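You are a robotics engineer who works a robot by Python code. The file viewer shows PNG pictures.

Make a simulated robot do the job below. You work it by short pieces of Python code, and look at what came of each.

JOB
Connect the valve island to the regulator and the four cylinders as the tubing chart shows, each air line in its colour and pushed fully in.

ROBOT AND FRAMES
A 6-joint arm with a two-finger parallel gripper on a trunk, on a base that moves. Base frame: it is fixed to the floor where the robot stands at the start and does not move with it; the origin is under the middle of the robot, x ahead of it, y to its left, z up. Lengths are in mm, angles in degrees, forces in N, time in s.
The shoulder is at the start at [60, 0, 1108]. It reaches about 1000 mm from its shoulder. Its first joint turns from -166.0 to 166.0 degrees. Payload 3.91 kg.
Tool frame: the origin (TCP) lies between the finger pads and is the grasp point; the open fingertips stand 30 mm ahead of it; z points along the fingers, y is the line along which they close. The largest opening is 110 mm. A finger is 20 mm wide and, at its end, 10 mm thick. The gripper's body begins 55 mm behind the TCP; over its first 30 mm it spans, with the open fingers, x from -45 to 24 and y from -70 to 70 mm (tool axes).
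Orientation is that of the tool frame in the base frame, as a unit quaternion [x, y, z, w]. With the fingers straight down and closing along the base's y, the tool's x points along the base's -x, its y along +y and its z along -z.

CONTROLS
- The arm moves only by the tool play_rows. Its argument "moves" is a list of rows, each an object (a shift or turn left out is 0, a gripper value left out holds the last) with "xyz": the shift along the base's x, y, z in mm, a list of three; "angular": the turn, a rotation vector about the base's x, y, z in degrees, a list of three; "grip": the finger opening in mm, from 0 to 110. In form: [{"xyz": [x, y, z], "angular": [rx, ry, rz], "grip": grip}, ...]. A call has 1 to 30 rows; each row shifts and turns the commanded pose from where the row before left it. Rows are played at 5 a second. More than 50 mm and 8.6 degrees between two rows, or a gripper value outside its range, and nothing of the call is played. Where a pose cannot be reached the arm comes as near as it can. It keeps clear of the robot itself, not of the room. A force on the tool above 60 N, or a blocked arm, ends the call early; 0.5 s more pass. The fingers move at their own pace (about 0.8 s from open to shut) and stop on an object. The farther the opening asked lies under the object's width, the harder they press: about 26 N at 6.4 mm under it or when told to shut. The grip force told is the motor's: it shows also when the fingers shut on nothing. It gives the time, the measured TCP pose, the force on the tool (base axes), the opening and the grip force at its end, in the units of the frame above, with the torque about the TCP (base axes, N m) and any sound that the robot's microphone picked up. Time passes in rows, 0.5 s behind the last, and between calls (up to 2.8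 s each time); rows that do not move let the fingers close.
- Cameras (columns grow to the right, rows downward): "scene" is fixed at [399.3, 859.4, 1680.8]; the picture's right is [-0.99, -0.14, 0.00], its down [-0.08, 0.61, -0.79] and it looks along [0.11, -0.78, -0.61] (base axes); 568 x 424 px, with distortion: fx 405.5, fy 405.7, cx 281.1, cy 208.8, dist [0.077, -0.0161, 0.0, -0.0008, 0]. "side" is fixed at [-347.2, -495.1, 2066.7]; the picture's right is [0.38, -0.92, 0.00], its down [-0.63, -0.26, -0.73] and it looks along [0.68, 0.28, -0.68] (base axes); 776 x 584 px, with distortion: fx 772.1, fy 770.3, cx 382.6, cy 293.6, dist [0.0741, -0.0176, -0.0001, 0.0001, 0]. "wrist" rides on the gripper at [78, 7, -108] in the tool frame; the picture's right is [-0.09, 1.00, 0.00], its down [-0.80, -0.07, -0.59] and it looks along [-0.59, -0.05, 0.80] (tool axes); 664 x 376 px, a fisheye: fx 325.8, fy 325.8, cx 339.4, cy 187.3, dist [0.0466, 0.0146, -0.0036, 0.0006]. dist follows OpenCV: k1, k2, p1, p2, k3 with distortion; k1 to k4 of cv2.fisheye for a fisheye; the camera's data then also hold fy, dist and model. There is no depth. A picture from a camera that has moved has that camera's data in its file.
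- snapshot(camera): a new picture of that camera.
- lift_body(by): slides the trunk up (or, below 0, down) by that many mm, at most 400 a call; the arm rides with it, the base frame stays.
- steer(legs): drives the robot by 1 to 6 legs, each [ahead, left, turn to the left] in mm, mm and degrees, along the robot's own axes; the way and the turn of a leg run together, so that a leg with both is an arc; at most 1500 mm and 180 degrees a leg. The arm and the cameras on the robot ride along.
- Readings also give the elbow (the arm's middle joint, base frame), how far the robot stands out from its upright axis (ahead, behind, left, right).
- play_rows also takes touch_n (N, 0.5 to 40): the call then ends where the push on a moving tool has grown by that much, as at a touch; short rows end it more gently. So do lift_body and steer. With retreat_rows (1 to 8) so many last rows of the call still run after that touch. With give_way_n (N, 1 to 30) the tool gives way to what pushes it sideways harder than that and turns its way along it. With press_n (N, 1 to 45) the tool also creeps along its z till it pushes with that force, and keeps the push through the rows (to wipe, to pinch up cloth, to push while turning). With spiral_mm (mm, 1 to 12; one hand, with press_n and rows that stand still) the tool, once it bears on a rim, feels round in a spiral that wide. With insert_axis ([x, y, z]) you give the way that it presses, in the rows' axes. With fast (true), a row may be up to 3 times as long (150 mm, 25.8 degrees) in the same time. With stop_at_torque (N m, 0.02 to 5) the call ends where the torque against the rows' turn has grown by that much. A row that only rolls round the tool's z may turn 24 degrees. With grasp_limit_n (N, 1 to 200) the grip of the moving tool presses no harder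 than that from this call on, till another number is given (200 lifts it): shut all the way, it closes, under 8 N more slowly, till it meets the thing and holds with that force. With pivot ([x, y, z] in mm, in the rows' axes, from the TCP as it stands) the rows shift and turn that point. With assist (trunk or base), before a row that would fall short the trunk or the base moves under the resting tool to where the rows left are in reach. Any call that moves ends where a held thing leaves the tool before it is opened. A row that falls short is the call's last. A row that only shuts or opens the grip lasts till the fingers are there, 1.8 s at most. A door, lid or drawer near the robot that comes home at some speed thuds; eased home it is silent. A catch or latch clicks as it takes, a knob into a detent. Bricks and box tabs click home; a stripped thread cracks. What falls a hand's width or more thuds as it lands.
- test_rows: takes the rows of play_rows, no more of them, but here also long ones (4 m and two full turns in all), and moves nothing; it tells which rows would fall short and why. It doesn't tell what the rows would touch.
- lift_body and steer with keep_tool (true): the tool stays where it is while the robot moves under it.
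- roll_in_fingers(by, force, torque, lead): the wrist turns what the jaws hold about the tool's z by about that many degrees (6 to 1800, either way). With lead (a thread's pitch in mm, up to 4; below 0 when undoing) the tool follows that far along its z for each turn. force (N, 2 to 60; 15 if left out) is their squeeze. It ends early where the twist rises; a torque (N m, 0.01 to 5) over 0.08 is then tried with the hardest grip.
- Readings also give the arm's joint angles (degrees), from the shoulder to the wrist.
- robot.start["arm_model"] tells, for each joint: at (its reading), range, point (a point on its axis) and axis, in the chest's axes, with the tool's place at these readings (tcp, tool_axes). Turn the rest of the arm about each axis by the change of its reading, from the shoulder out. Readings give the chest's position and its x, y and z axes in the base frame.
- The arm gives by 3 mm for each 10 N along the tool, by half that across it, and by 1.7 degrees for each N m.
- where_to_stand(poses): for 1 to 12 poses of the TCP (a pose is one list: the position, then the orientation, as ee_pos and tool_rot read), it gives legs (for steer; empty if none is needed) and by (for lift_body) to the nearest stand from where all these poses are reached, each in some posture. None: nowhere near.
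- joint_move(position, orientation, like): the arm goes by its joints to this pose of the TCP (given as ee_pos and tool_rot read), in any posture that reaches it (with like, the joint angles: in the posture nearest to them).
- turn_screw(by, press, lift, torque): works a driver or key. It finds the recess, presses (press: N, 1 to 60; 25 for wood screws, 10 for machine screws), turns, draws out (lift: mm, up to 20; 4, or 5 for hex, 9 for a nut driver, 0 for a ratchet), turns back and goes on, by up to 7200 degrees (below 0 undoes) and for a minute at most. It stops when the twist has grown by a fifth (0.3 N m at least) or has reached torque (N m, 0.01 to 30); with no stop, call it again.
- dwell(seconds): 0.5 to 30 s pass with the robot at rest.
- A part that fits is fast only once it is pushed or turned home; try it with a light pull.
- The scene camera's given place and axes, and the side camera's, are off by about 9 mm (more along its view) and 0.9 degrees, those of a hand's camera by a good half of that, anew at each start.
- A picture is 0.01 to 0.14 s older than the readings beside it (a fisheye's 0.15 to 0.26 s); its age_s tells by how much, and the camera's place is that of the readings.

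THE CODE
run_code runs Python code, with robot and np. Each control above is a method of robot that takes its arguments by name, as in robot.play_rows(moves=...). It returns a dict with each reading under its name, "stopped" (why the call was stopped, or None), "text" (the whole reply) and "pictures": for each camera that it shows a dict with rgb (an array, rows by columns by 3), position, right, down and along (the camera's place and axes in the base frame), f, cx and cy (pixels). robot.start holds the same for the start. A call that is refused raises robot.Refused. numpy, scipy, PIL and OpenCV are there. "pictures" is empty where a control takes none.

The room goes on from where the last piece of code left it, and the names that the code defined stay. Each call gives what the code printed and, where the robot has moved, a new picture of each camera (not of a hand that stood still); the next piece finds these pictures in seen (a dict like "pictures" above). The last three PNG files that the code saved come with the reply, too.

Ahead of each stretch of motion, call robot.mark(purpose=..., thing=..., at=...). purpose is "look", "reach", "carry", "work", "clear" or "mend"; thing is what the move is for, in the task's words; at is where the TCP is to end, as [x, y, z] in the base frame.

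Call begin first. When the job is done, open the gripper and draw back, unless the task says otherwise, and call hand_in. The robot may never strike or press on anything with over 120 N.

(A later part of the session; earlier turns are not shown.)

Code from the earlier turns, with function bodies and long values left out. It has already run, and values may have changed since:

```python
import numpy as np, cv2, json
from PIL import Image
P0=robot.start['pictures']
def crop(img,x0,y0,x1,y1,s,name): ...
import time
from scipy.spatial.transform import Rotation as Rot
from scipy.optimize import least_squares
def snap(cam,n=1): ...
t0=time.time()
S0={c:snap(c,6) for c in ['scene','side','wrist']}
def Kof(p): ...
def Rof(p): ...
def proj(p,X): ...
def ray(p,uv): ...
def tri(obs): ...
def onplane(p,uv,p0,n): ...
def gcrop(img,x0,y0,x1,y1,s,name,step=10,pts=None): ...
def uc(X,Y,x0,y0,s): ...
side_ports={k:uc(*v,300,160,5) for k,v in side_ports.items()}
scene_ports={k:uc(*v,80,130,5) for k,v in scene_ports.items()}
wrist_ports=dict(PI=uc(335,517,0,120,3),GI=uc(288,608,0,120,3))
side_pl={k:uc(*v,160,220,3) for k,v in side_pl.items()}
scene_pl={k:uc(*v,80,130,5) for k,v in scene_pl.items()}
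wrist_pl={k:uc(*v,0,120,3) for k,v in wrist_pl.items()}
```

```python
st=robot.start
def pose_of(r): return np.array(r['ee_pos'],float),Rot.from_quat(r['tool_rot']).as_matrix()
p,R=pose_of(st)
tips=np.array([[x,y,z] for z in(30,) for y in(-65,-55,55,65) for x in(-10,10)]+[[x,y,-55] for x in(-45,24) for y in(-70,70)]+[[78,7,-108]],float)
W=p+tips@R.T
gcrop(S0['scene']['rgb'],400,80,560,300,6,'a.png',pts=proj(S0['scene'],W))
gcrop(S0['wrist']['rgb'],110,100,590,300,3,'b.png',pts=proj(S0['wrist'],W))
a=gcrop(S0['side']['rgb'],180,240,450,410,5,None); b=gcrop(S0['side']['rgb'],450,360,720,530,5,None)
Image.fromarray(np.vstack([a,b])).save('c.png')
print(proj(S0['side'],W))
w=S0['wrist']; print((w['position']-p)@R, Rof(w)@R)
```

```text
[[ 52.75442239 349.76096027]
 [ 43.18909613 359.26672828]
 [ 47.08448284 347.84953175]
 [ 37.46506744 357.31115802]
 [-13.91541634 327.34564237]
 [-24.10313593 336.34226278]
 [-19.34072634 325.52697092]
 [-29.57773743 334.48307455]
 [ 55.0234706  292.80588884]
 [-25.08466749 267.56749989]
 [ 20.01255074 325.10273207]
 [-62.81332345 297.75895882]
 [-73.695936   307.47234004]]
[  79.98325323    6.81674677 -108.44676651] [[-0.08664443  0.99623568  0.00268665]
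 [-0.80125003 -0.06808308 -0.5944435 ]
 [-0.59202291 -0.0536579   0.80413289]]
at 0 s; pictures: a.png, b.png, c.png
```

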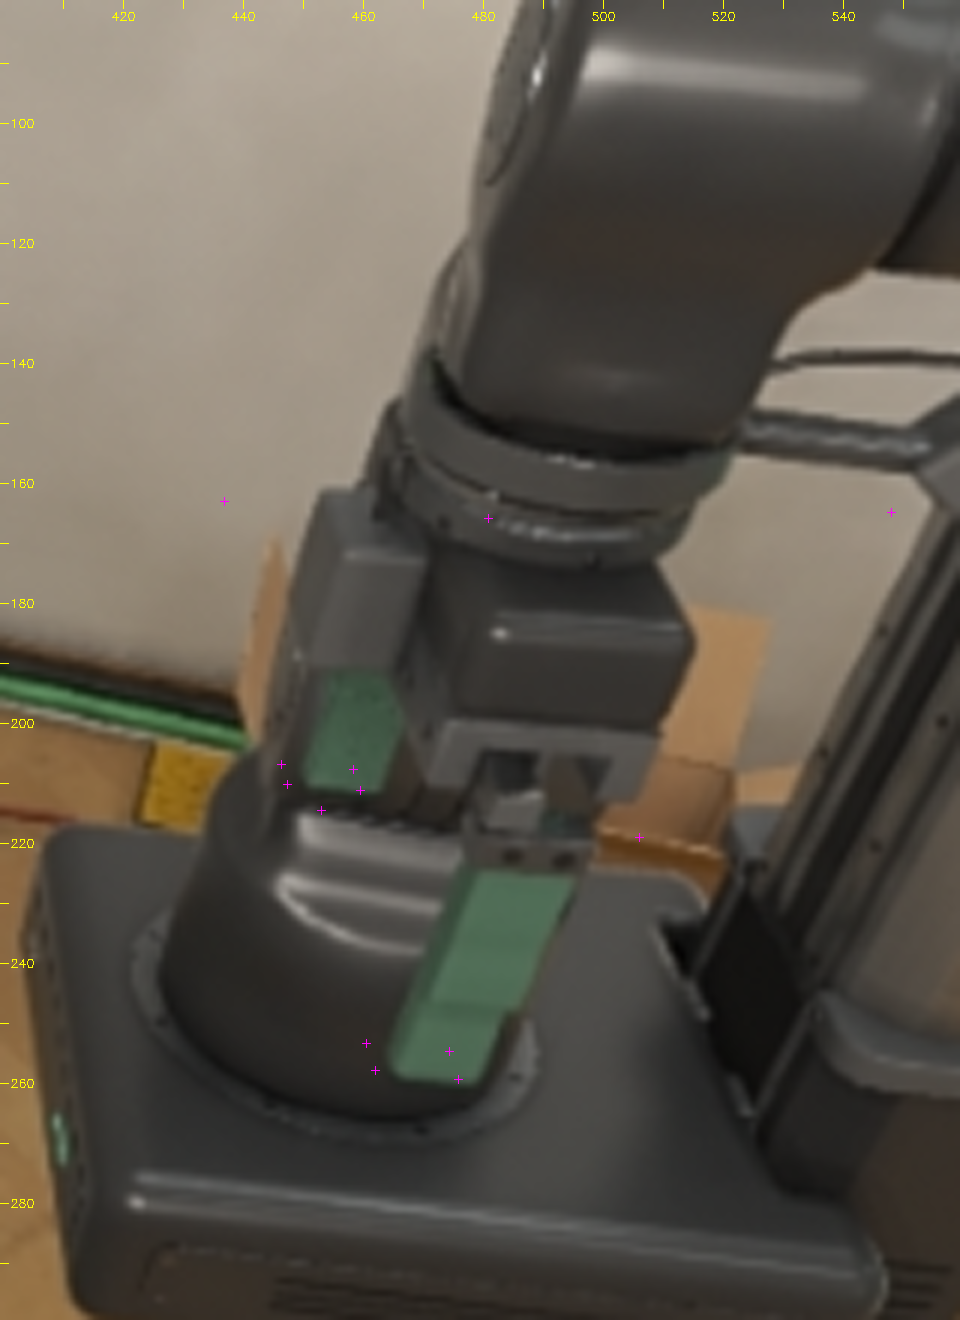

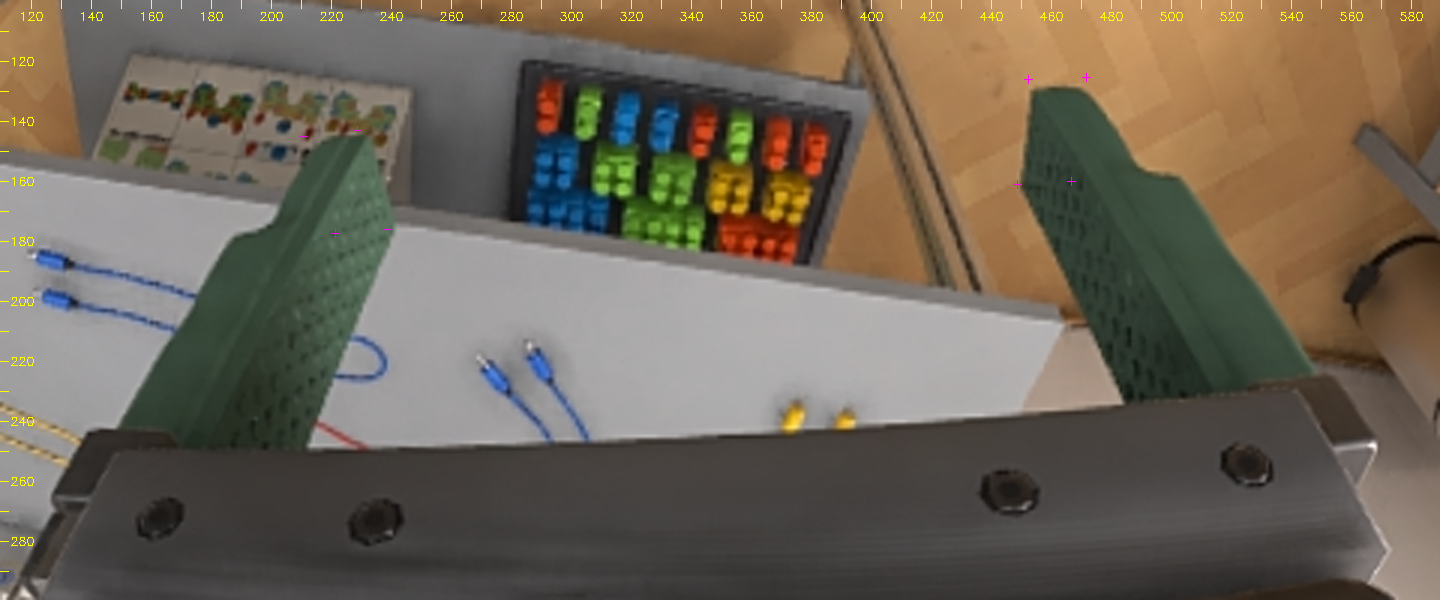

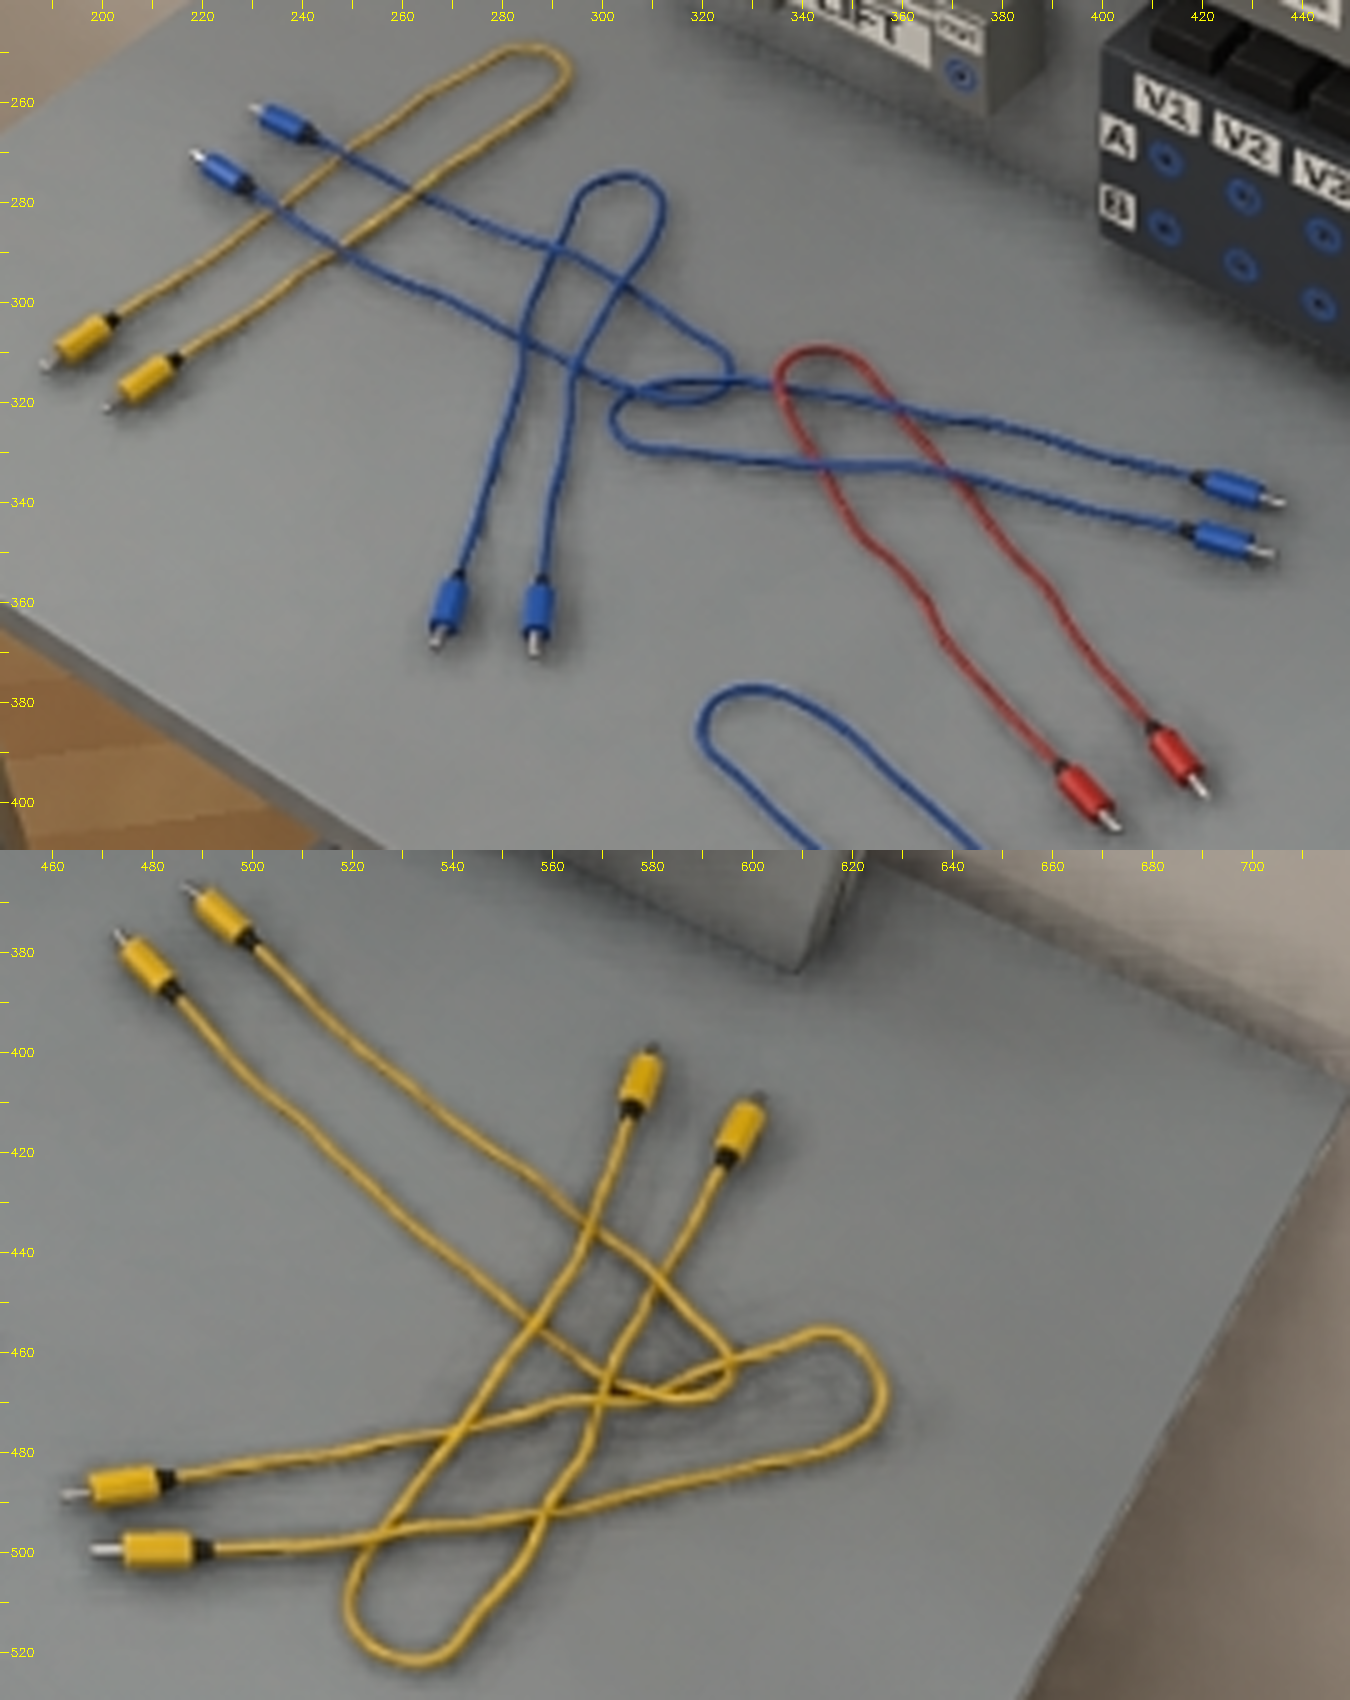

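```python
def adj(p,x):
    q=dict(p); R=Rof(p)@Rot.from_rotvec(np.radians(x[3:6])).as_matrix().T
    q['position']=p['position']+x[:3]; q['right'],q['down'],q['along']=R; return q
pk=list(side_ports); lk=list(side_pl)
p,R=pose_of(st)
ft_tool=np.array([[-10,65,30],[10,65,30],[-10,-55,30],[10,-55,30]],float)
ft_px=np.array([uc(391,1076,400,80,6),uc(480,1085,400,80,6),uc(303,789,400,80,6),uc(380,793,400,80,6)])
def panel_axes(yaw):
    a=np.radians(yaw); n=np.array([np.cos(a),np.sin(a),0]); s=np.array([np.sin(a),-np.cos(a),0]); return n,s
x0=np.r_[np.zeros(18),-15,845,835]
n,s=panel_axes(-15)
for k in pk:
    X=onplane(S0['side'],side_ports[k],n*845,n)[0]; x0=np.r_[x0,X@s,X[2]]
for k in lk:
    X=onplane(S0['side'],side_pl[k],[0,0,835],np.array([0,0,1.]))[0]; x0=np.r_[x0,X[:2]]
def res(x):
    c=dict(scene=adj(S0['scene'],x[:6]),side=adj(S0['side'],x[6:12]),wrist=adj(S0['wrist'],x[12:18]))
    n,s=panel_axes(x[18]); r=[x[:3]/6,x[3:6]/.55,x[6:9]/6,x[9:12]/.55,x[12:15]/3,x[15:18]/.3]
    Z={}
    for i,k in enumerate(pk):
        X=n*x[19]+s*x[21+2*i]+np.array([0,0,x[22+2*i]]); Z[k]=x[21+2*i:23+2*i]
        for cam,d in(('side',side_ports),('scene',scene_ports),('wrist',wrist_ports)):
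            if k in d: r.append((proj(c[cam],X)[0]-d[k])/.3)
    for a,b in(('CI','GI'),('CO','GO'),('LI','PI'),('LO','PO'),('CI','CO'),('LI','LO'),('V1A','V4A'),('V1B','V4B')): r.append([(Z[a][1]-Z[b][1])/.2])
    for a,b in(('CI','LI'),('CO','LO'),('GI','PI'),('GO','PO')): r.append([(Z[a][0]-Z[b][0])/.2])
    o=21+2*len(pk)
    for i,k in enumerate(lk):
        X=np.r_[x[o+2*i:o+2*i+2],x[20]]
        for cam,d in(('side',side_pl),('scene',scene_pl),('wrist',wrist_pl)):
            if k in d: r.append((proj(c[cam],X)[0]-d[k])/.4)
    r.append((proj(c['scene'],p+ft_tool@R.T)-ft_px).ravel()/1.0)
    return np.concatenate(r)
sol=least_squares(res,x0); x=sol.x
print(np.sqrt(np.mean(sol.fun**2)),x[:21].round(2))
cov=np.linalg.inv(sol.jac.T@sol.jac); print(np.sqrt(np.diag(cov))[:25].round(2))
CAL=dict(scene=x[:6].copy(),side=x[6:12].copy())
YAW,D0,ZPLUG=x[18:21]; n,s=panel_axes(YAW)
PORT={k:n*D0+s*x[21+2*i]+np.array([0,0,x[22+2*i]]) for i,k in enumerate(pk)}
for k in pk: print(k,PORT[k].round(1),(PORT[k]@s-PORT['V1A']@s).round(1))
o=21+2*len(pk)
PL0={k:np.r_[x[o+2*i:o+2*i+2],ZPLUG] for i,k in enumerate(lk)}
for k in lk: print(k,PL0[k].round(1),'s',round(PL0[k]@s-PORT['V1A']@s),'d',round(D0-PL0[k]@n))
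def topview(pic,name=None,z=None,sc=1.2,box=(300,1050,-750,650)):
    z=ZPLUG-4 if z is None else z
    xs=np.arange(box[1],box[0],-1/sc); ys=np.arange(box[3],box[2],-1/sc)
    XX,YY=np.meshgrid(xs,ys,indexing='ij'); Wp=np.c_[XX.ravel(),YY.ravel(),np.full(XX.size,z)]
    uv=proj(pic,Wp).astype(np.float32).reshape(XX.shape+(2,))
    a=cv2.remap(pic['rgb'],uv[...,0],uv[...,1],cv2.INTER_CUBIC)
    stp=100 if sc<2.5 else 20
    for X in range(int(np.ceil(box[0]/stp))*stp,int(box[1]),stp):
        r=int((box[1]-X)*sc); cv2.line(a,(0,r),(10,r),(255,255,0),1); cv2.putText(a,str(X),(12,r+4),0,.4,(255,255,0),1)
    for Y in range(int(np.ceil(box[2]/stp))*stp,int(box[3]),stp):
        c=int((box[3]-Y)*sc); cv2.line(a,(c,0),(c,10),(255,255,0),1); cv2.putText(a,str(Y),(c-12,22),0,.4,(255,255,0),1)
    if name: Image.fromarray(a).save(name)
    return a
topview(adj(S0['side'],CAL['side']),'a.png'); topview(adj(S0['scene'],CAL['scene']),'b.png')
```

```text
0.4697098981991505 [ 1.1600e+00 -4.5000e-01  1.7900e+00  1.4000e-01  0.0000e+00  3.8000e-01
  1.3900e+00  1.8900e+00  4.2000e-01  3.5000e-01  7.8000e-01 -6.9000e-01
 -1.5100e+00 -7.2000e-01  1.0000e-02 -3.3000e-01  2.8000e-01  8.0000e-02
 -1.5100e+01  8.5293e+02  8.2280e+02]
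[2.75 2.98 2.82 0.1  0.15 0.2  4.28 4.97 4.58 0.1  0.14 0.2  2.07 2.25
 2.47 0.13 0.16 0.2  0.21 3.8  3.42 2.92 2.94 2.98 2.94]
CI [ 928.5  166.9 1018.3] -243.8
CO [ 895.    42.8 1018.3] -115.3
LI [928.5 166.8 907.9] -243.8
LO [895.   42.7 907.9] -115.3
REG [ 836.6 -173.5 1041.4] 108.7
V1A [865.  -68.5 917.1] 0.0
V2A [ 854. -109.  917.] 41.9
V3A [ 843.1 -149.7  916.8] 84.0
V4A [ 832.  -190.6  917.1] 126.5
V1B [864.9 -68.7 875. ] 0.2
V2B [ 854.  -109.   874.8] 41.9
V3B [ 843.  -149.9  874.8] 84.2
V4B [ 831.9 -190.9  875. ] 126.7
P [ 820.5 -233.1  896.7] 170.5
GO [ 800.4 -307.6 1018.3] 247.6
GI [ 766.9 -432.  1018.3] 376.5
PO [ 800.4 -307.6  907.9] 247.6
PI [ 766.9 -432.   908. ] 376.5
Y1a [668.4 387.1 822.8] s -389 d 308
Y1b [656.  346.2 822.8] s -346 d 310
B1a [833.4 376.4 822.8] s -421 d 146
B1b [790.9 384.1 822.8] s -418 d 189
B2a [583.8 154.3 822.8] s -142 d 330
B2b [594.7 116.7 822.8] s -108 d 309
B3a [ 770.2 -136.2  822.8] s 90 d 74
B3b [ 738.7 -142.6  822.8] s 104 d 103
Ra [ 586.8 -137.2  822.8] s 139 d 251
Rb [ 618.3 -164.9  822.8] s 157 d 213
B4a [ 452.3 -230.6  822.8] s 264 d 356
B4b [ 491.2 -245.9  822.8] s 269 d 315
Y2a [ 724.6 -302.7  822.8] s 263 d 74
Y2b [ 688.  -281.1  822.8] s 251 d 115
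Y3a [ 702.1 -483.5  822.8] s 443 d 49
Y3b [ 692.8 -524.4  822.8] s 485 d 47
Y4a [ 447.3 -344.6  822.8] s 375 d 331
Y4b [ 425.6 -363.8  822.8] s 400 d 347
at 0 s; pictures: a.png, b.png
```

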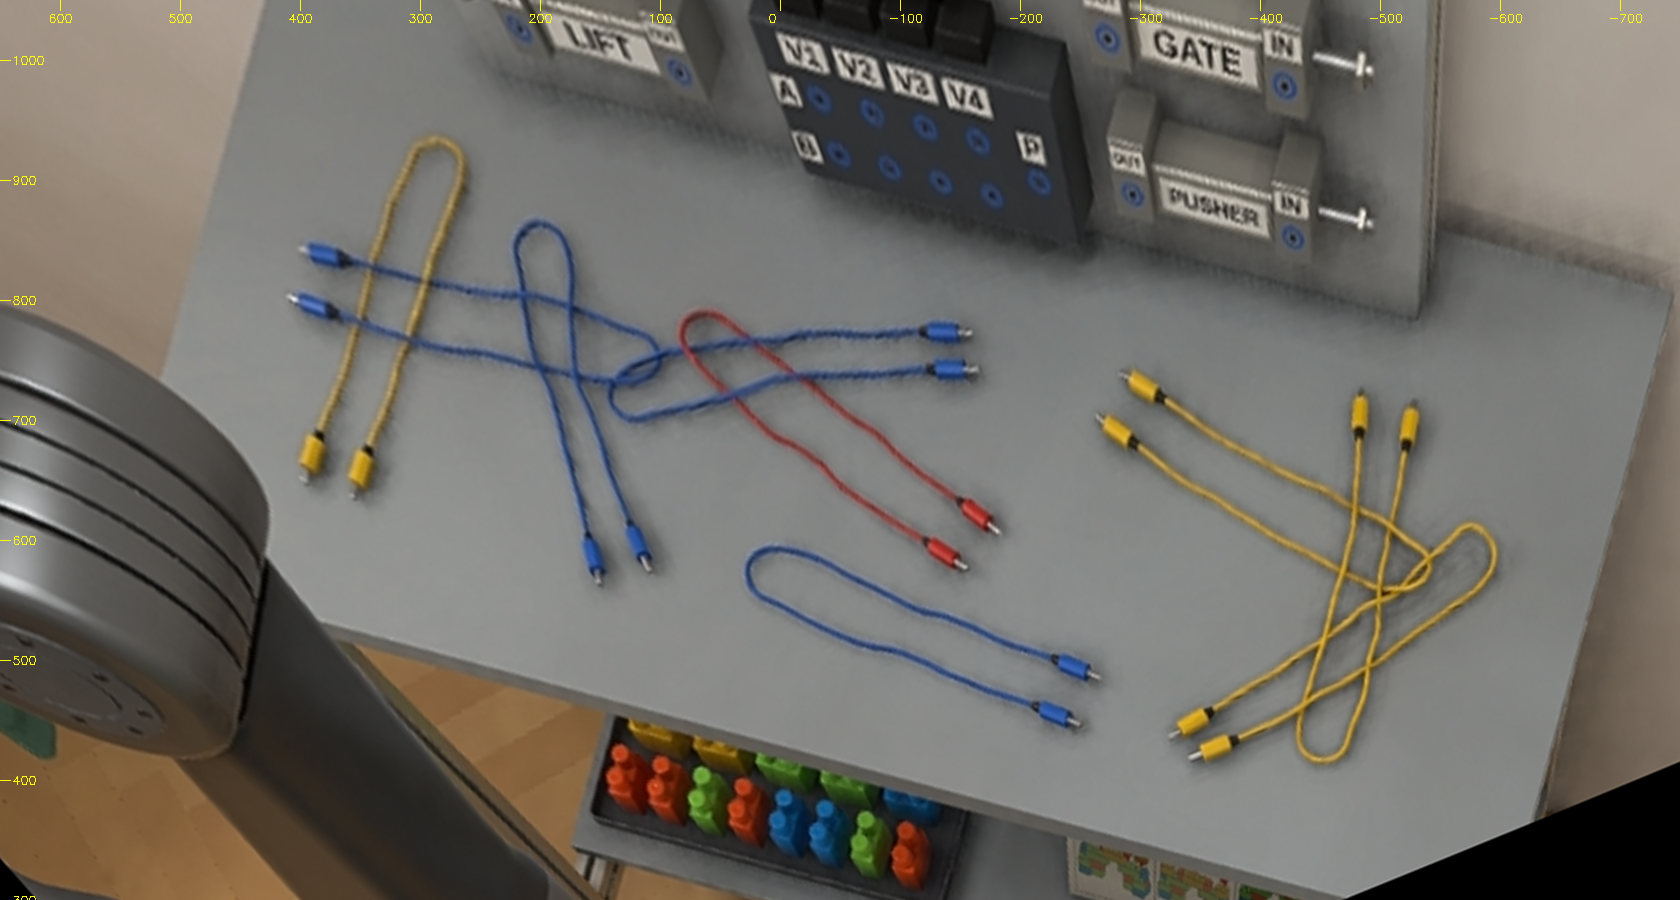

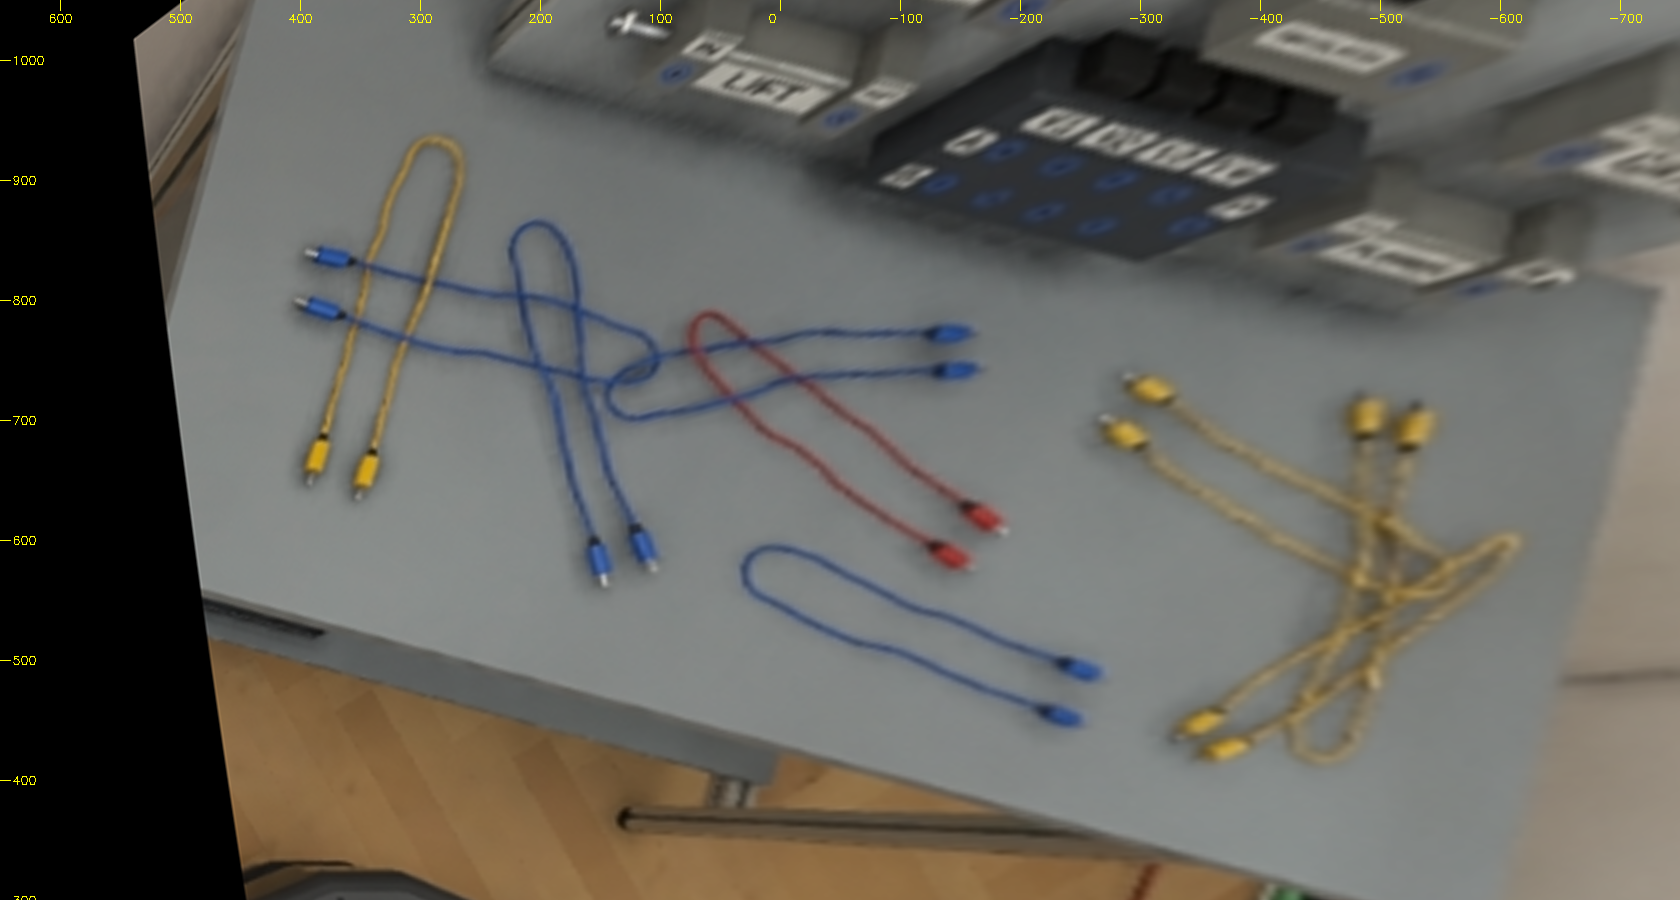

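```python
AM=st['arm_model']; JI=[0,1,3,4,5,6]
def fk(q,chest=np.array([-0.3,0.8,1108.]),yaw=0):
    Rr=np.eye(3);t=np.zeros(3);pts=[]
    for j,qq in zip(JI,q):
        ax=np.array(AM['axis'][j]);ax/=np.linalg.norm(ax);pt=np.array(AM['point'][j])
        pts.append(Rr@pt+t)
        Rj=Rot.from_rotvec(ax*np.radians(qq-AM['at'][j])).as_matrix()
        t=Rr@(pt-Rj@pt)+t;Rr=Rr@Rj
    Rc=Rot.from_euler('z',yaw,degrees=True).as_matrix()
    return Rc@(Rr@np.array(AM['tcp'])+t)+chest,Rc@Rr@np.array(AM['tool_axes']).T,np.array(pts)@Rc.T+chest
def toolR(head,phi):
    h=np.radians(head);f=np.radians(phi);u=np.array([np.cos(h),np.sin(h),0]);up=np.array([0,0,1.])
    z=np.cos(f)*u-np.sin(f)*up;xx=-np.sin(f)*u-np.cos(f)*up
    return np.c_[xx,np.cross(z,xx),z]
def ik(P,R,q0,chest=np.array([-0.3,0.8,1108.]),yaw=0):
    def r(q):
        a,b,_=fk(q,chest,yaw); return np.r_[a-P,200*Rot.from_matrix(b@R.T).as_rotvec()]
    s_=least_squares(r,q0,method='lm'); return s_.x,np.linalg.norm(s_.fun)
def q6(r): return np.array(r['joint angles'])[JI]
def ikauto(P,R,head,chest):
    az=np.degrees(np.arctan2(P[1]-chest[1],P[0]-60-chest[0]))
    rel=(head-az+180)%360-180
    return ik(P,R,[-az,55,60,0,60,-rel],chest)
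HEAD=dict(Y1a=168,Y1b=168,B1a=78,B1b=74,B2a=193,B2b=200,B3a=-90,B3b=-90,Ra=-121,Rb=-126,B4a=-110,B4b=-112,Y2a=57,Y2b=57,Y3a=-2,Y3b=-8,Y4a=121,Y4b=113)
for chest in([0,0,1108.],[70,-20,1108.]):
  chest=np.array(chest)
  for phi in(60,):
    print('--',chest,phi)
    for k in lk:
        R=toolR(HEAD[k],phi);P=PL0[k]-25*R[:,2]; q,e=ikauto(P,R,HEAD[k],chest); print(k,q.round(0),round(e,1))
    for k in ['CI','LI','CO','V1B','V4B','REG','GI','PI']:
        R=toolR(YAW,phi);P=PORT[k]-14*n-30*R[:,2]; q,e=ikauto(P,R,YAW,chest); print(k,q.round(0),round(e,1))
```

```text
-- [   0.    0. 1108.] 60
Y1a [ -31.  103.  -19.   22.  116. -130.] 6.3
Y1b [ -29.   91.    8.   20.  104. -138.] 0.0
B1a [-24.  97.  -7.  25.  73. -58.] 0.0
B1b [-26.  85.  21.  27.  56. -60.] 0.0
B2a [ -22.   74.   52.    4.   84. -173.] 0.0
B2b [-19.  74.  53.  -0.  83. 180.] 0.0
B3a [ -3.  80.  43. -34.  63. 110.] 0.0
B3b [ -2.  76.  53. -36.  58. 114.] 0.0
Ra [ -2.  68.  75. -30.  59. 143.] 0.0
Rb [  1.  71.  65. -27.  65. 141.] 0.0
B4a [ 11.  60. 105. -59.  35. 153.] 0.0
B4b [ 11.  62.  96. -50.  40. 145.] 0.0
Y2a [ 29.  80.  31.  32.  70. -98.] 0.0
Y2b [  29.   75.   44.   34.   64. -102.] 0.0
Y3a [ 37.  79.  35.  25.  44. -50.] 0.0
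Y3b [ 40.  81.  31.  22.  44. -44.] 0.0
Y4a [  39.   70.   60.   10.   79. -164.] 0.0
Y4b [  43.   70.   61.   12.   78. -161.] 0.0
CI [-20.  76.  15. -18.  65.  39.] 0.0
LI [-20.  82.  20. -21.  54.  44.] 0.0
CO [-11.  65.  39. -17.  50.  34.] 0.0
V1B [ -2.  71.  52. -18.  30.  31.] 0.0
V4B [ 8. 69. 55. -8. 27. 13.] 0.0
REG [ 6. 56. 51. -6. 44. 12.] 0.0
GI [ 29.  62.  39.   9.  50. -18.] 0.0
PI [ 29.  70.  41.  11.  40. -21.] 0.0
-- [  70.  -20. 1108.] 60
Y1a [ -35.   86.   19.   22.   96. -135.] 0.0
Y1b [ -33.   81.   32.   21.   90. -139.] 0.0
B1a [-27.  82.  27.  28.  55. -64.] 0.0
B1b [-30.  77.  40.  30.  45. -62.] 0.0
B2a [ -26.   68.   67.    7.   75. -171.] 0.0
B2b [-23.  68.  67.   2.  74. 182.] 0.0
B3a [ -5.  72.  64. -38.  54. 120.] 0.0
B3b [ -4.  69.  71. -41.  49. 124.] 0.0
Ra [ -4.  63.  90. -32.  51. 151.] 0.0
Rb [ -1.  65.  81. -29.  56. 148.] 0.0
B4a [ 14.  58. 118. -77.  31. 172.] 0.0
B4b [ 12.  59. 110. -63.  34. 160.] 0.0
Y2a [  31.   72.   51.   35.   61. -106.] 0.0
Y2b [  31.   68.   60.   37.   57. -110.] 0.0
Y3a [ 40.  72.  52.  32.  36. -61.] 0.0
Y3b [ 42.  73.  49.  29.  36. -54.] 0.0
Y4a [  42.   65.   73.    9.   70. -168.] 0.0
Y4b [  46.   65.   74.   11.   70. -166.] 0.0
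CI [-23.  64.  42. -23.  52.  49.] 0.0
LI [-23.  72.  45. -27.  42.  55.] 0.0
CO [-14.  55.  59. -22.  41.  43.] 0.0
V1B [ -4.  63.  71. -31.  19.  46.] 0.0
V4B [  7.  62.  73. -15.  16.  21.] 0.0
REG [ 5. 47. 69. -9. 35. 16.] 0.0
GI [ 31.  53.  57.  12.  41. -22.] 0.0
PI [ 31.  62.  59.  15.  31. -27.] 0.0
at 0 s; pictures: none, as the robot has not moved
```

```python
for chest in([40,0,1108.],[40,0,1030.],[50,30,1030.],[40,60,1030.],[50,0,980.]):
    chest=np.array(chest); phi=58
    print('--',chest,phi); out=[]
    for k in ['Y1a','Y1b','B1a','B2a','B2b','B4a','Ra','Y4a','Y4b','Y3b']:
        R=toolR(HEAD[k],phi);P=PL0[k]-25*R[:,2]; q,e=ikauto(P,R,HEAD[k],chest); out.append(f'{k} {q.round(0)[1:].astype(int)} {e:.0f}')
    for k in ['CI','LI','V1B','V4B','GI','PI']:
        R=toolR(YAW,phi);P=PORT[k]-14*n-30*R[:,2]; q,e=ikauto(P,R,YAW,chest); out.append(f'{k} {q.round(0)[1:].astype(int)} {e:.0f}')
    print(' | '.join(out))
gcrop(S0['side']['rgb'],0,230,330,584,4,'a.png')
gcrop(S0['scene']['rgb'],200,0,568,424,3,'b.png')
```

```text
-- [  40.    0. 1108.] 58
Y1a [  91    8   22  104 -135] 0 | Y1b [  85   23   21   97 -140] 0 | B1a [ 86  19  30  58 -66] 0 | B2a [  71   60    5   81 -173] 0 | B2b [ 71  61   0  80 180] 0 | B4a [ 59 112 -70  34 164] 0 | Ra [ 65  83 -33  55 148] 0 | Y4a [  69   64    9   78 -167] 0 | Y4b [  69   65   11   77 -164] 0 | Y3b [ 77  41  28  39 -53] 0 | CI [ 67  36 -23  53  46] 0 | LI [ 74  40 -28  43  53] 0 | V1B [ 66  66 -28  20  42] 0 | V4B [ 64  67 -12  17  17] 0 | GI [ 57  50  12  43 -23] 0 | PI [ 66  52  16  33 -27] 0
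-- [  40.    0. 1030.] 58
Y1a [  84   11   23  108 -133] 0 | Y1b [  78   25   21  101 -138] 0 | B1a [ 79  22  29  62 -63] 0 | B2a [  63   61    5   87 -172] 0 | B2b [ 63  62   0  87 180] 0 | B4a [ 48 113 -56  39 149] 0 | Ra [ 57  84 -30  62 143] 0 | Y4a [  61   66    9   84 -166] 0 | Y4b [  61   66   11   83 -163] 0 | Y3b [ 70  42  26  43 -49] 0 | CI [ 64  30 -21  62  42] 0 | LI [ 69  38 -24  49  48] 0 | V1B [ 59  64 -21  27  34] 0 | V4B [57 66 -8 25 13] 0 | GI [ 53  45  11  51 -20] 0 | PI [ 59  51  13  40 -24] 0
-- [  50.   30. 1030.] 58
Y1a [  79   22   22  103 -137] 0 | Y1b [  74   33   20   98 -141] 0 | B1a [ 75  29  30  60 -67] 0 | B2a [  62   66    4   85 -174] 0 | B2b [ 62  66  -1  84 179] 0 | B4a [ 48 113 -60  38 148] 0 | Ra [ 56  86 -32  60 142] 0 | Y4a [  63   62    8   86 -168] 0 | Y4b [  62   62   10   86 -165] 0 | Y3b [ 72  38  26  47 -50] 0 | CI [ 60  36 -21  58  41] 0 | LI [ 66  44 -25  46  48] 0 | V1B [ 58  66 -18  26  29] 0 | V4B [57 66 -5 25  7] 0 | GI [ 54  42  12  54 -23] 0 | PI [ 61  48  15  42 -27] 0
-- [  40.   60. 1030.] 58
Y1a [  79   24   21  103 -139] 0 | Y1b [  74   34   19   98 -144] 0 | B1a [ 75  29  31  61 -70] 0 | B2a [ 62  65   2  85 184] 0 | B2b [ 62  65  -3  84 176] 0 | B4a [ 49 109 -59  38 143] 0 | Ra [ 57  83 -33  60 139] 0 | Y4a [  66   55    7   90 -168] 0 | Y4b [  65   55    9   90 -165] 0 | Y3b [ 76  28  24  52 -49] 0 | CI [ 61  35 -19  58  38] 0 | LI [ 66  43 -23  45  44] 0 | V1B [ 59  62 -14  28  23] 0 | V4B [59 61 -2 28  2] 0 | GI [ 59  34  12  58 -24] 0 | PI [ 64  40  15  46 -28] 0
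-- [ 50.   0. 980.] 58
Y1a [  78   15   23  109 -132] 0 | Y1b [  73   28   22  103 -137] 0 | B1a [ 73  25  28  64 -62] 0 | B2a [  58   63    5   90 -171] 0 | B2b [ 58  64   0  90 181] 0 | B4a [ 40 113 -49  44 141] 0 | Ra [ 51  85 -29  66 141] 0 | Y4a [  56   67    9   88 -166] 0 | Y4b [  55   67   11   88 -163] 0 | Y3b [ 65  44  25  46 -48] 0 | CI [ 61  27 -20  67  41] 0 | LI [ 64  39 -23  53  47] 0 | V1B [ 54  65 -18  32  31] 0 | V4B [52 67 -7 30 12] 0 | GI [ 50  43  10  57 -20] 0 | PI [ 55  51  12  44 -23] 0
at 0 s; pictures: a.png, b.png
```

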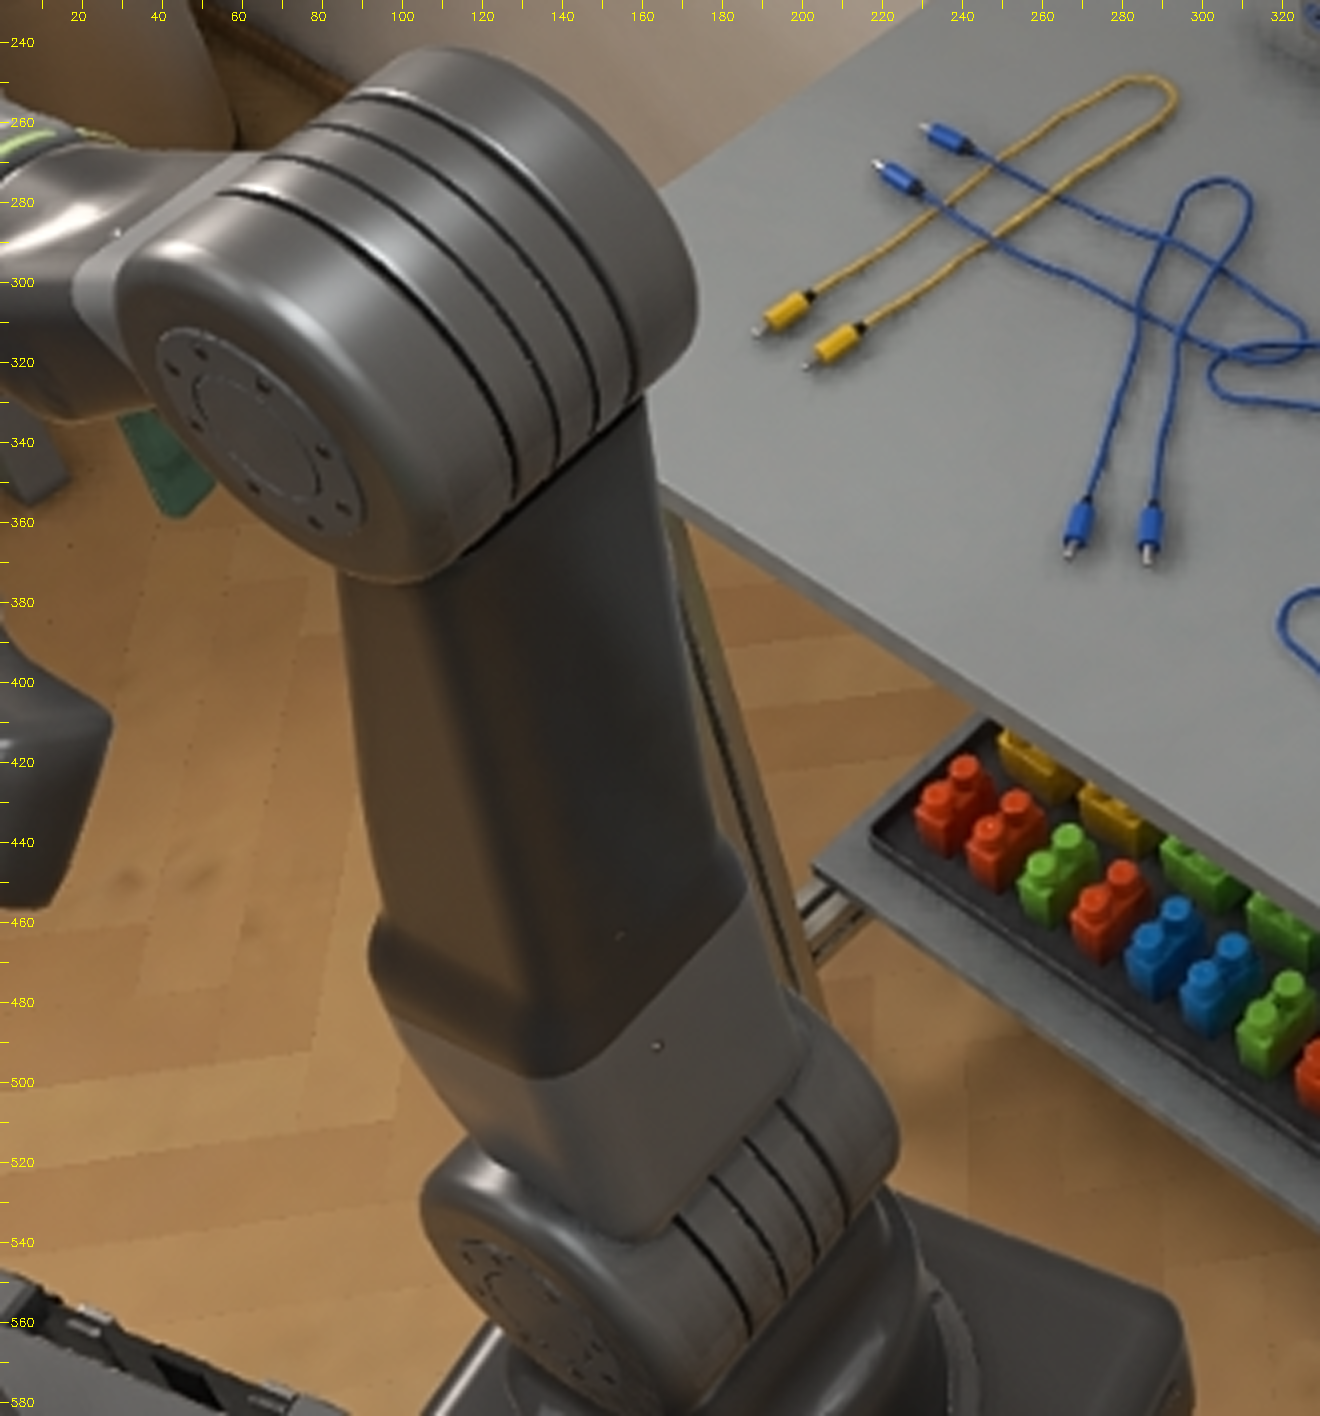

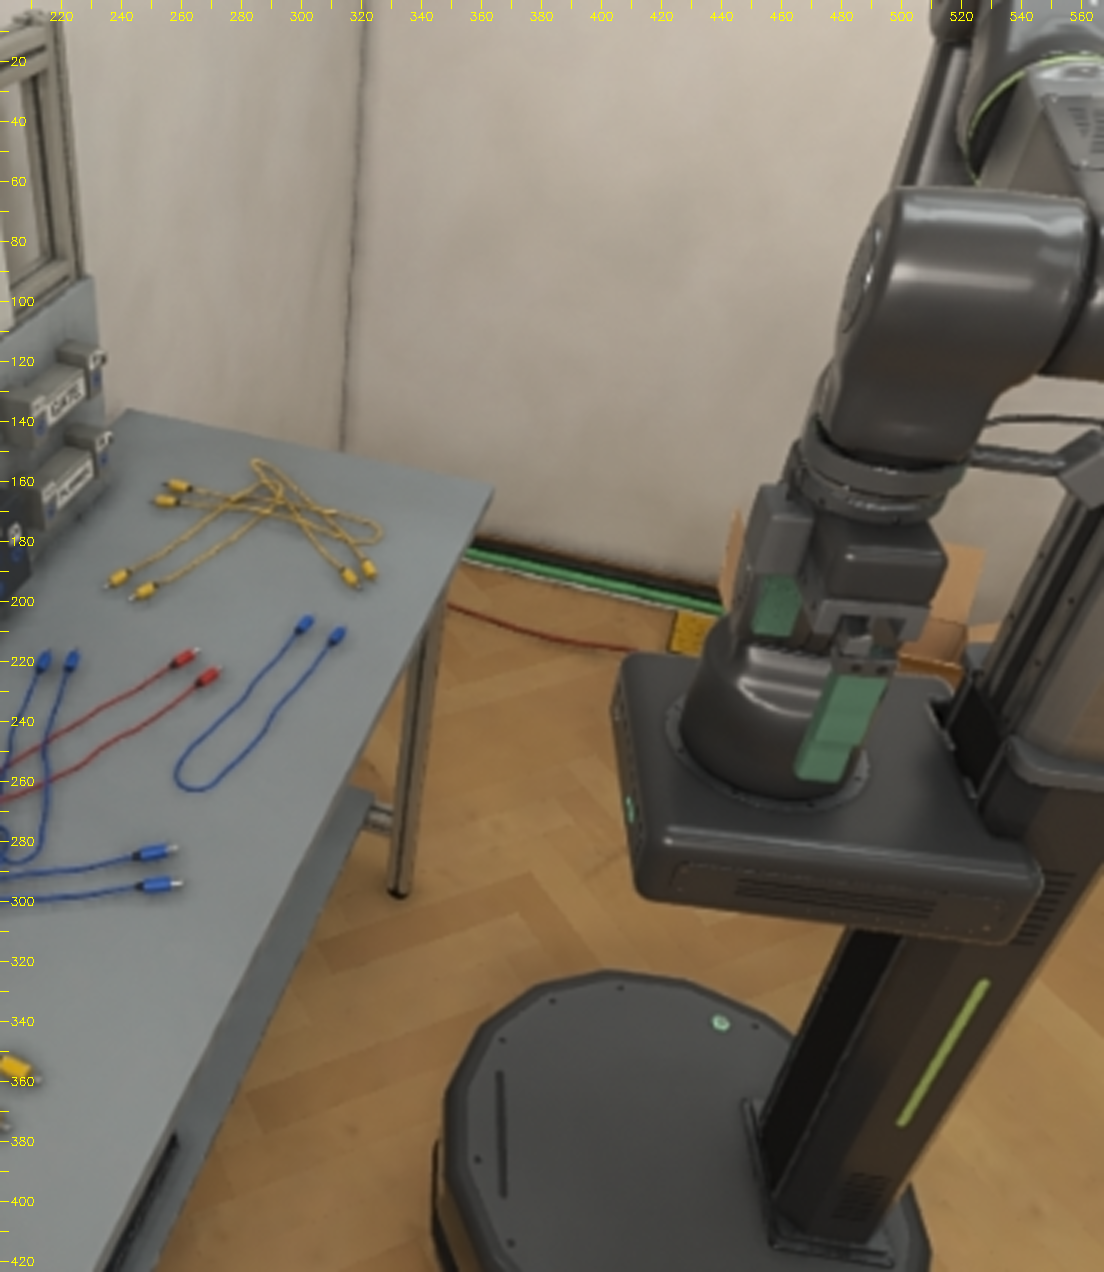

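```python
from scipy.spatial.transform import Slerp
UP=np.array([0,0,1.])
LAST=[st]; LOG=[]; WP=[]
def note(r,show=True):
    LAST[0]=r; LOG.append({k:v for k,v in r.items() if k!='pictures'})
    if show:
        P_,R_=pose_of(r); z=R_[:,2]
        print('t',r['t'],'pos',r['ee_pos'],'head %.1f phi %.1f roll %.1f'%(np.degrees(np.arctan2(R_[1,1],R_[0,1]))-90,np.degrees(np.arcsin(-z[2])),np.degrees(np.arcsin(R_[2,1]))),'F',r['contact_force'],'T',r['torque'],'g',r['grip_width'],r['gripper_force'],'q',q6(r),'chest',r['chest position'],'STOP',r['stopped'])
        extra=[l for l in r['text'].split('\n') if not l.split(':')[0] in('t','ee_pos','tool_rot','contact_force','torque','grip_width','gripper_force','joint angles','elbow','trunk travel left (down, up)','robot x, y, heading','stands out','chest position','chest axes')]
        if extra: print('   ',extra)
    return r
def cur(): return pose_of(LAST[0])
def dense(wps,rad=60):
    # wps: list of (P,R); rounded corners; returns dense lists
    Ps=[np.array(w[0],float) for w in wps]; Rs=Rot.from_matrix([w[1] for w in wps]); m=len(Ps)
    sl=Slerp(np.arange(m),Rs)
    def at(u):
        i=min(int(u),m-2); return Ps[i]+(Ps[i+1]-Ps[i])*(u-i)
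    U=np.linspace(0,m-1,200*(m-1)+1); P=np.array([at(u) for u in U]); Q=sl(U).as_quat()
    for i in range(1,len(Q)):
        if Q[i]@Q[i-1]<0: Q[i]*=-1
    P0_,Q0_=P.copy(),Q.copy()
    for i in range(1,m-1):
        rr=wps[i][2] if len(wps[i])>2 else rad
        a=int(200*min(.5,rr/max(np.linalg.norm(Ps[i]-Ps[i-1]),1e-6))); b=int(200*min(.5,rr/max(np.linalg.norm(Ps[i+1]-Ps[i]),1e-6)))
        c=200*i
        if a+b<2: continue
        t=np.linspace(0,1,a+b+1)[:,None]
        P[c-a:c+b+1]=(1-t)**2*P0_[c-a]+2*t*(1-t)*P0_[c]+t*t*P0_[c+b]
        Q[c-a:c+b+1]=(1-t)**2*Q0_[c-a]+2*t*(1-t)*Q0_[c]+t*t*Q0_[c+b]
    return P,Rot.from_quat(Q)
def mkrows(wps,v=42,w=7.8,grip=None,gat=0.0,start=None,rad=60,ramp=1.6,nmin=2):
    P,Rr=dense([start or cur()]+list(wps),rad)
    dp=np.linalg.norm(np.diff(P,axis=0),axis=1); da=np.degrees((Rr[1:]*Rr[:-1].inv()).magnitude())
    T=np.r_[0,np.cumsum(np.maximum(np.maximum(dp/v,da/w),1e-9))]; L=T[-1]
    N=max(nmin,int(np.ceil(L+ramp)))
    k=np.arange(N)+.5; sp=np.minimum(1,np.minimum(k,N-k)/(ramp+.01)); cs=np.r_[0,np.cumsum(sp)]; cs*=L/cs[-1]
    idx=np.interp(cs,T,np.arange(len(T))); Pp=np.array([np.interp(idx,np.arange(len(T)),P[:,j]) for j in range(3)]).T
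    Rp=Slerp(np.arange(len(T)),Rr)(np.clip(idx,0,len(T)-1))
    rows=[]
    for i in range(N):
        row={'xyz':[float(a) for a in Pp[i+1]-Pp[i]],'angular':[float(a) for a in np.degrees((Rp[i+1]*Rp[i].inv()).as_rotvec())]}
        if grip is not None and i>=int(gat*N): row['grip']=float(grip)
        rows.append(row)
    return rows,Pp,Rp
def simq(Pp,Rp,q0=None):
    r=LAST[0]; q=q6(r) if q0 is None else q0; out=[]; ch=np.array(r['chest position']); yw=r['robot x, y, heading'][2]
    for P_,R_ in zip(Pp,Rp.as_matrix()):
        q,e=ik(P_,R_,q,ch,yw); out.append(np.r_[q,e])
    return np.array(out)
def go(wps,dry=False,kw={},**k):
    rows,Pp,Rp=mkrows(wps,**k); Q=simq(Pp,Rp)
    ok=Q[:,6].max()<1 and abs(Q[:,5]).max()<171.5 and abs(Q[:,4]).max()<114 and abs(Q[:,3]).max()<160
    if dry or not ok:
        print(len(rows),'rows; q min',Q.min(0).round(0),'max',Q.max(0).round(0),'end',Q[-1].round(0),'dq',abs(np.diff(Q,axis=0)).max(0).round(0))
        if not dry: raise Exception('path not ok')
        return rows,Pp,Rp
    for i in range(0,len(rows),30):
        r=note(robot.play_rows(moves=rows[i:i+30],**kw))
        if r['stopped']: break
    P_,R_=cur(); print('   err',(P_-Pp[-1]).round(1),np.degrees((Rot.from_matrix(R_)*Rp[-1].inv()).as_rotvec()).round(2))
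    return r
def look(n=3,cam='wrist'):
    q=snap(cam,n); q['pose']=cur(); q['grip']=LAST[0]['grip_width']
    if cam=='wrist':
        WP.append(q); P_,R_=q['pose']; print('pic',len(WP)-1,'cam in tool',((q['position']-P_)@R_).round(1))
    return q
R1=toolR(-10,60); P1=np.array([530,40,1060.])
robot.mark(purpose='reach',thing='yellow air line, first end',at=[715,-315,845])
note(robot.steer(legs=[[50,40,0]]))
note(robot.lift_body(by=-70))
go([(P1,R1)])
w=look(); gcrop(w['rgb'],0,0,664,376,2,'a.png',step=0,pts=proj(w,list(PORT.values())))
```

```text
t 1.3 pos [224.3, 348.2, 1263.5] head 0.1 phi 89.9 roll -0.0 F [0.0, 0.5, 0.0] T [-0.01, -0.02, 0.04] g 110.1 0.1 q [-80.8   2.1  91.3   0.   86.7  80.8] chest [48.3, 39.1, 1106.5] STOP None
t 2.8 pos [224.9, 349.7, 1193.2] head 0.1 phi 89.9 roll -0.0 F [0.3, 0.7, -0.2] T [-0.01, 0.01, 0.0] g 110.1 0.0 q [-80.9   2.1  91.2   0.   86.8  80.9] chest [50.0, 40.6, 1038.6] STOP None
t 5.7 pos [531.8, 37.6, 1060.4] head -9.9 phi 60.2 roll 0.1 F [-0.2, 0.4, 0.1] T [-0.01, 0.02, 0.0] g 110.1 0.1 q [-13.1  11.8 114.2 -23.8  28.4  41.6] chest [50.8, 39.6, 1036.6] STOP None
    ["joints allow a turn about the tool's z of: [130.0, -210.0]"]
   err [ 1.8 -2.4  0.4] [0.19 0.21 0.07]
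pic 0 cam in tool [  77.6    5.8 -107.7]
at 6 s; pictures: scene, wrist, side, a.png
```

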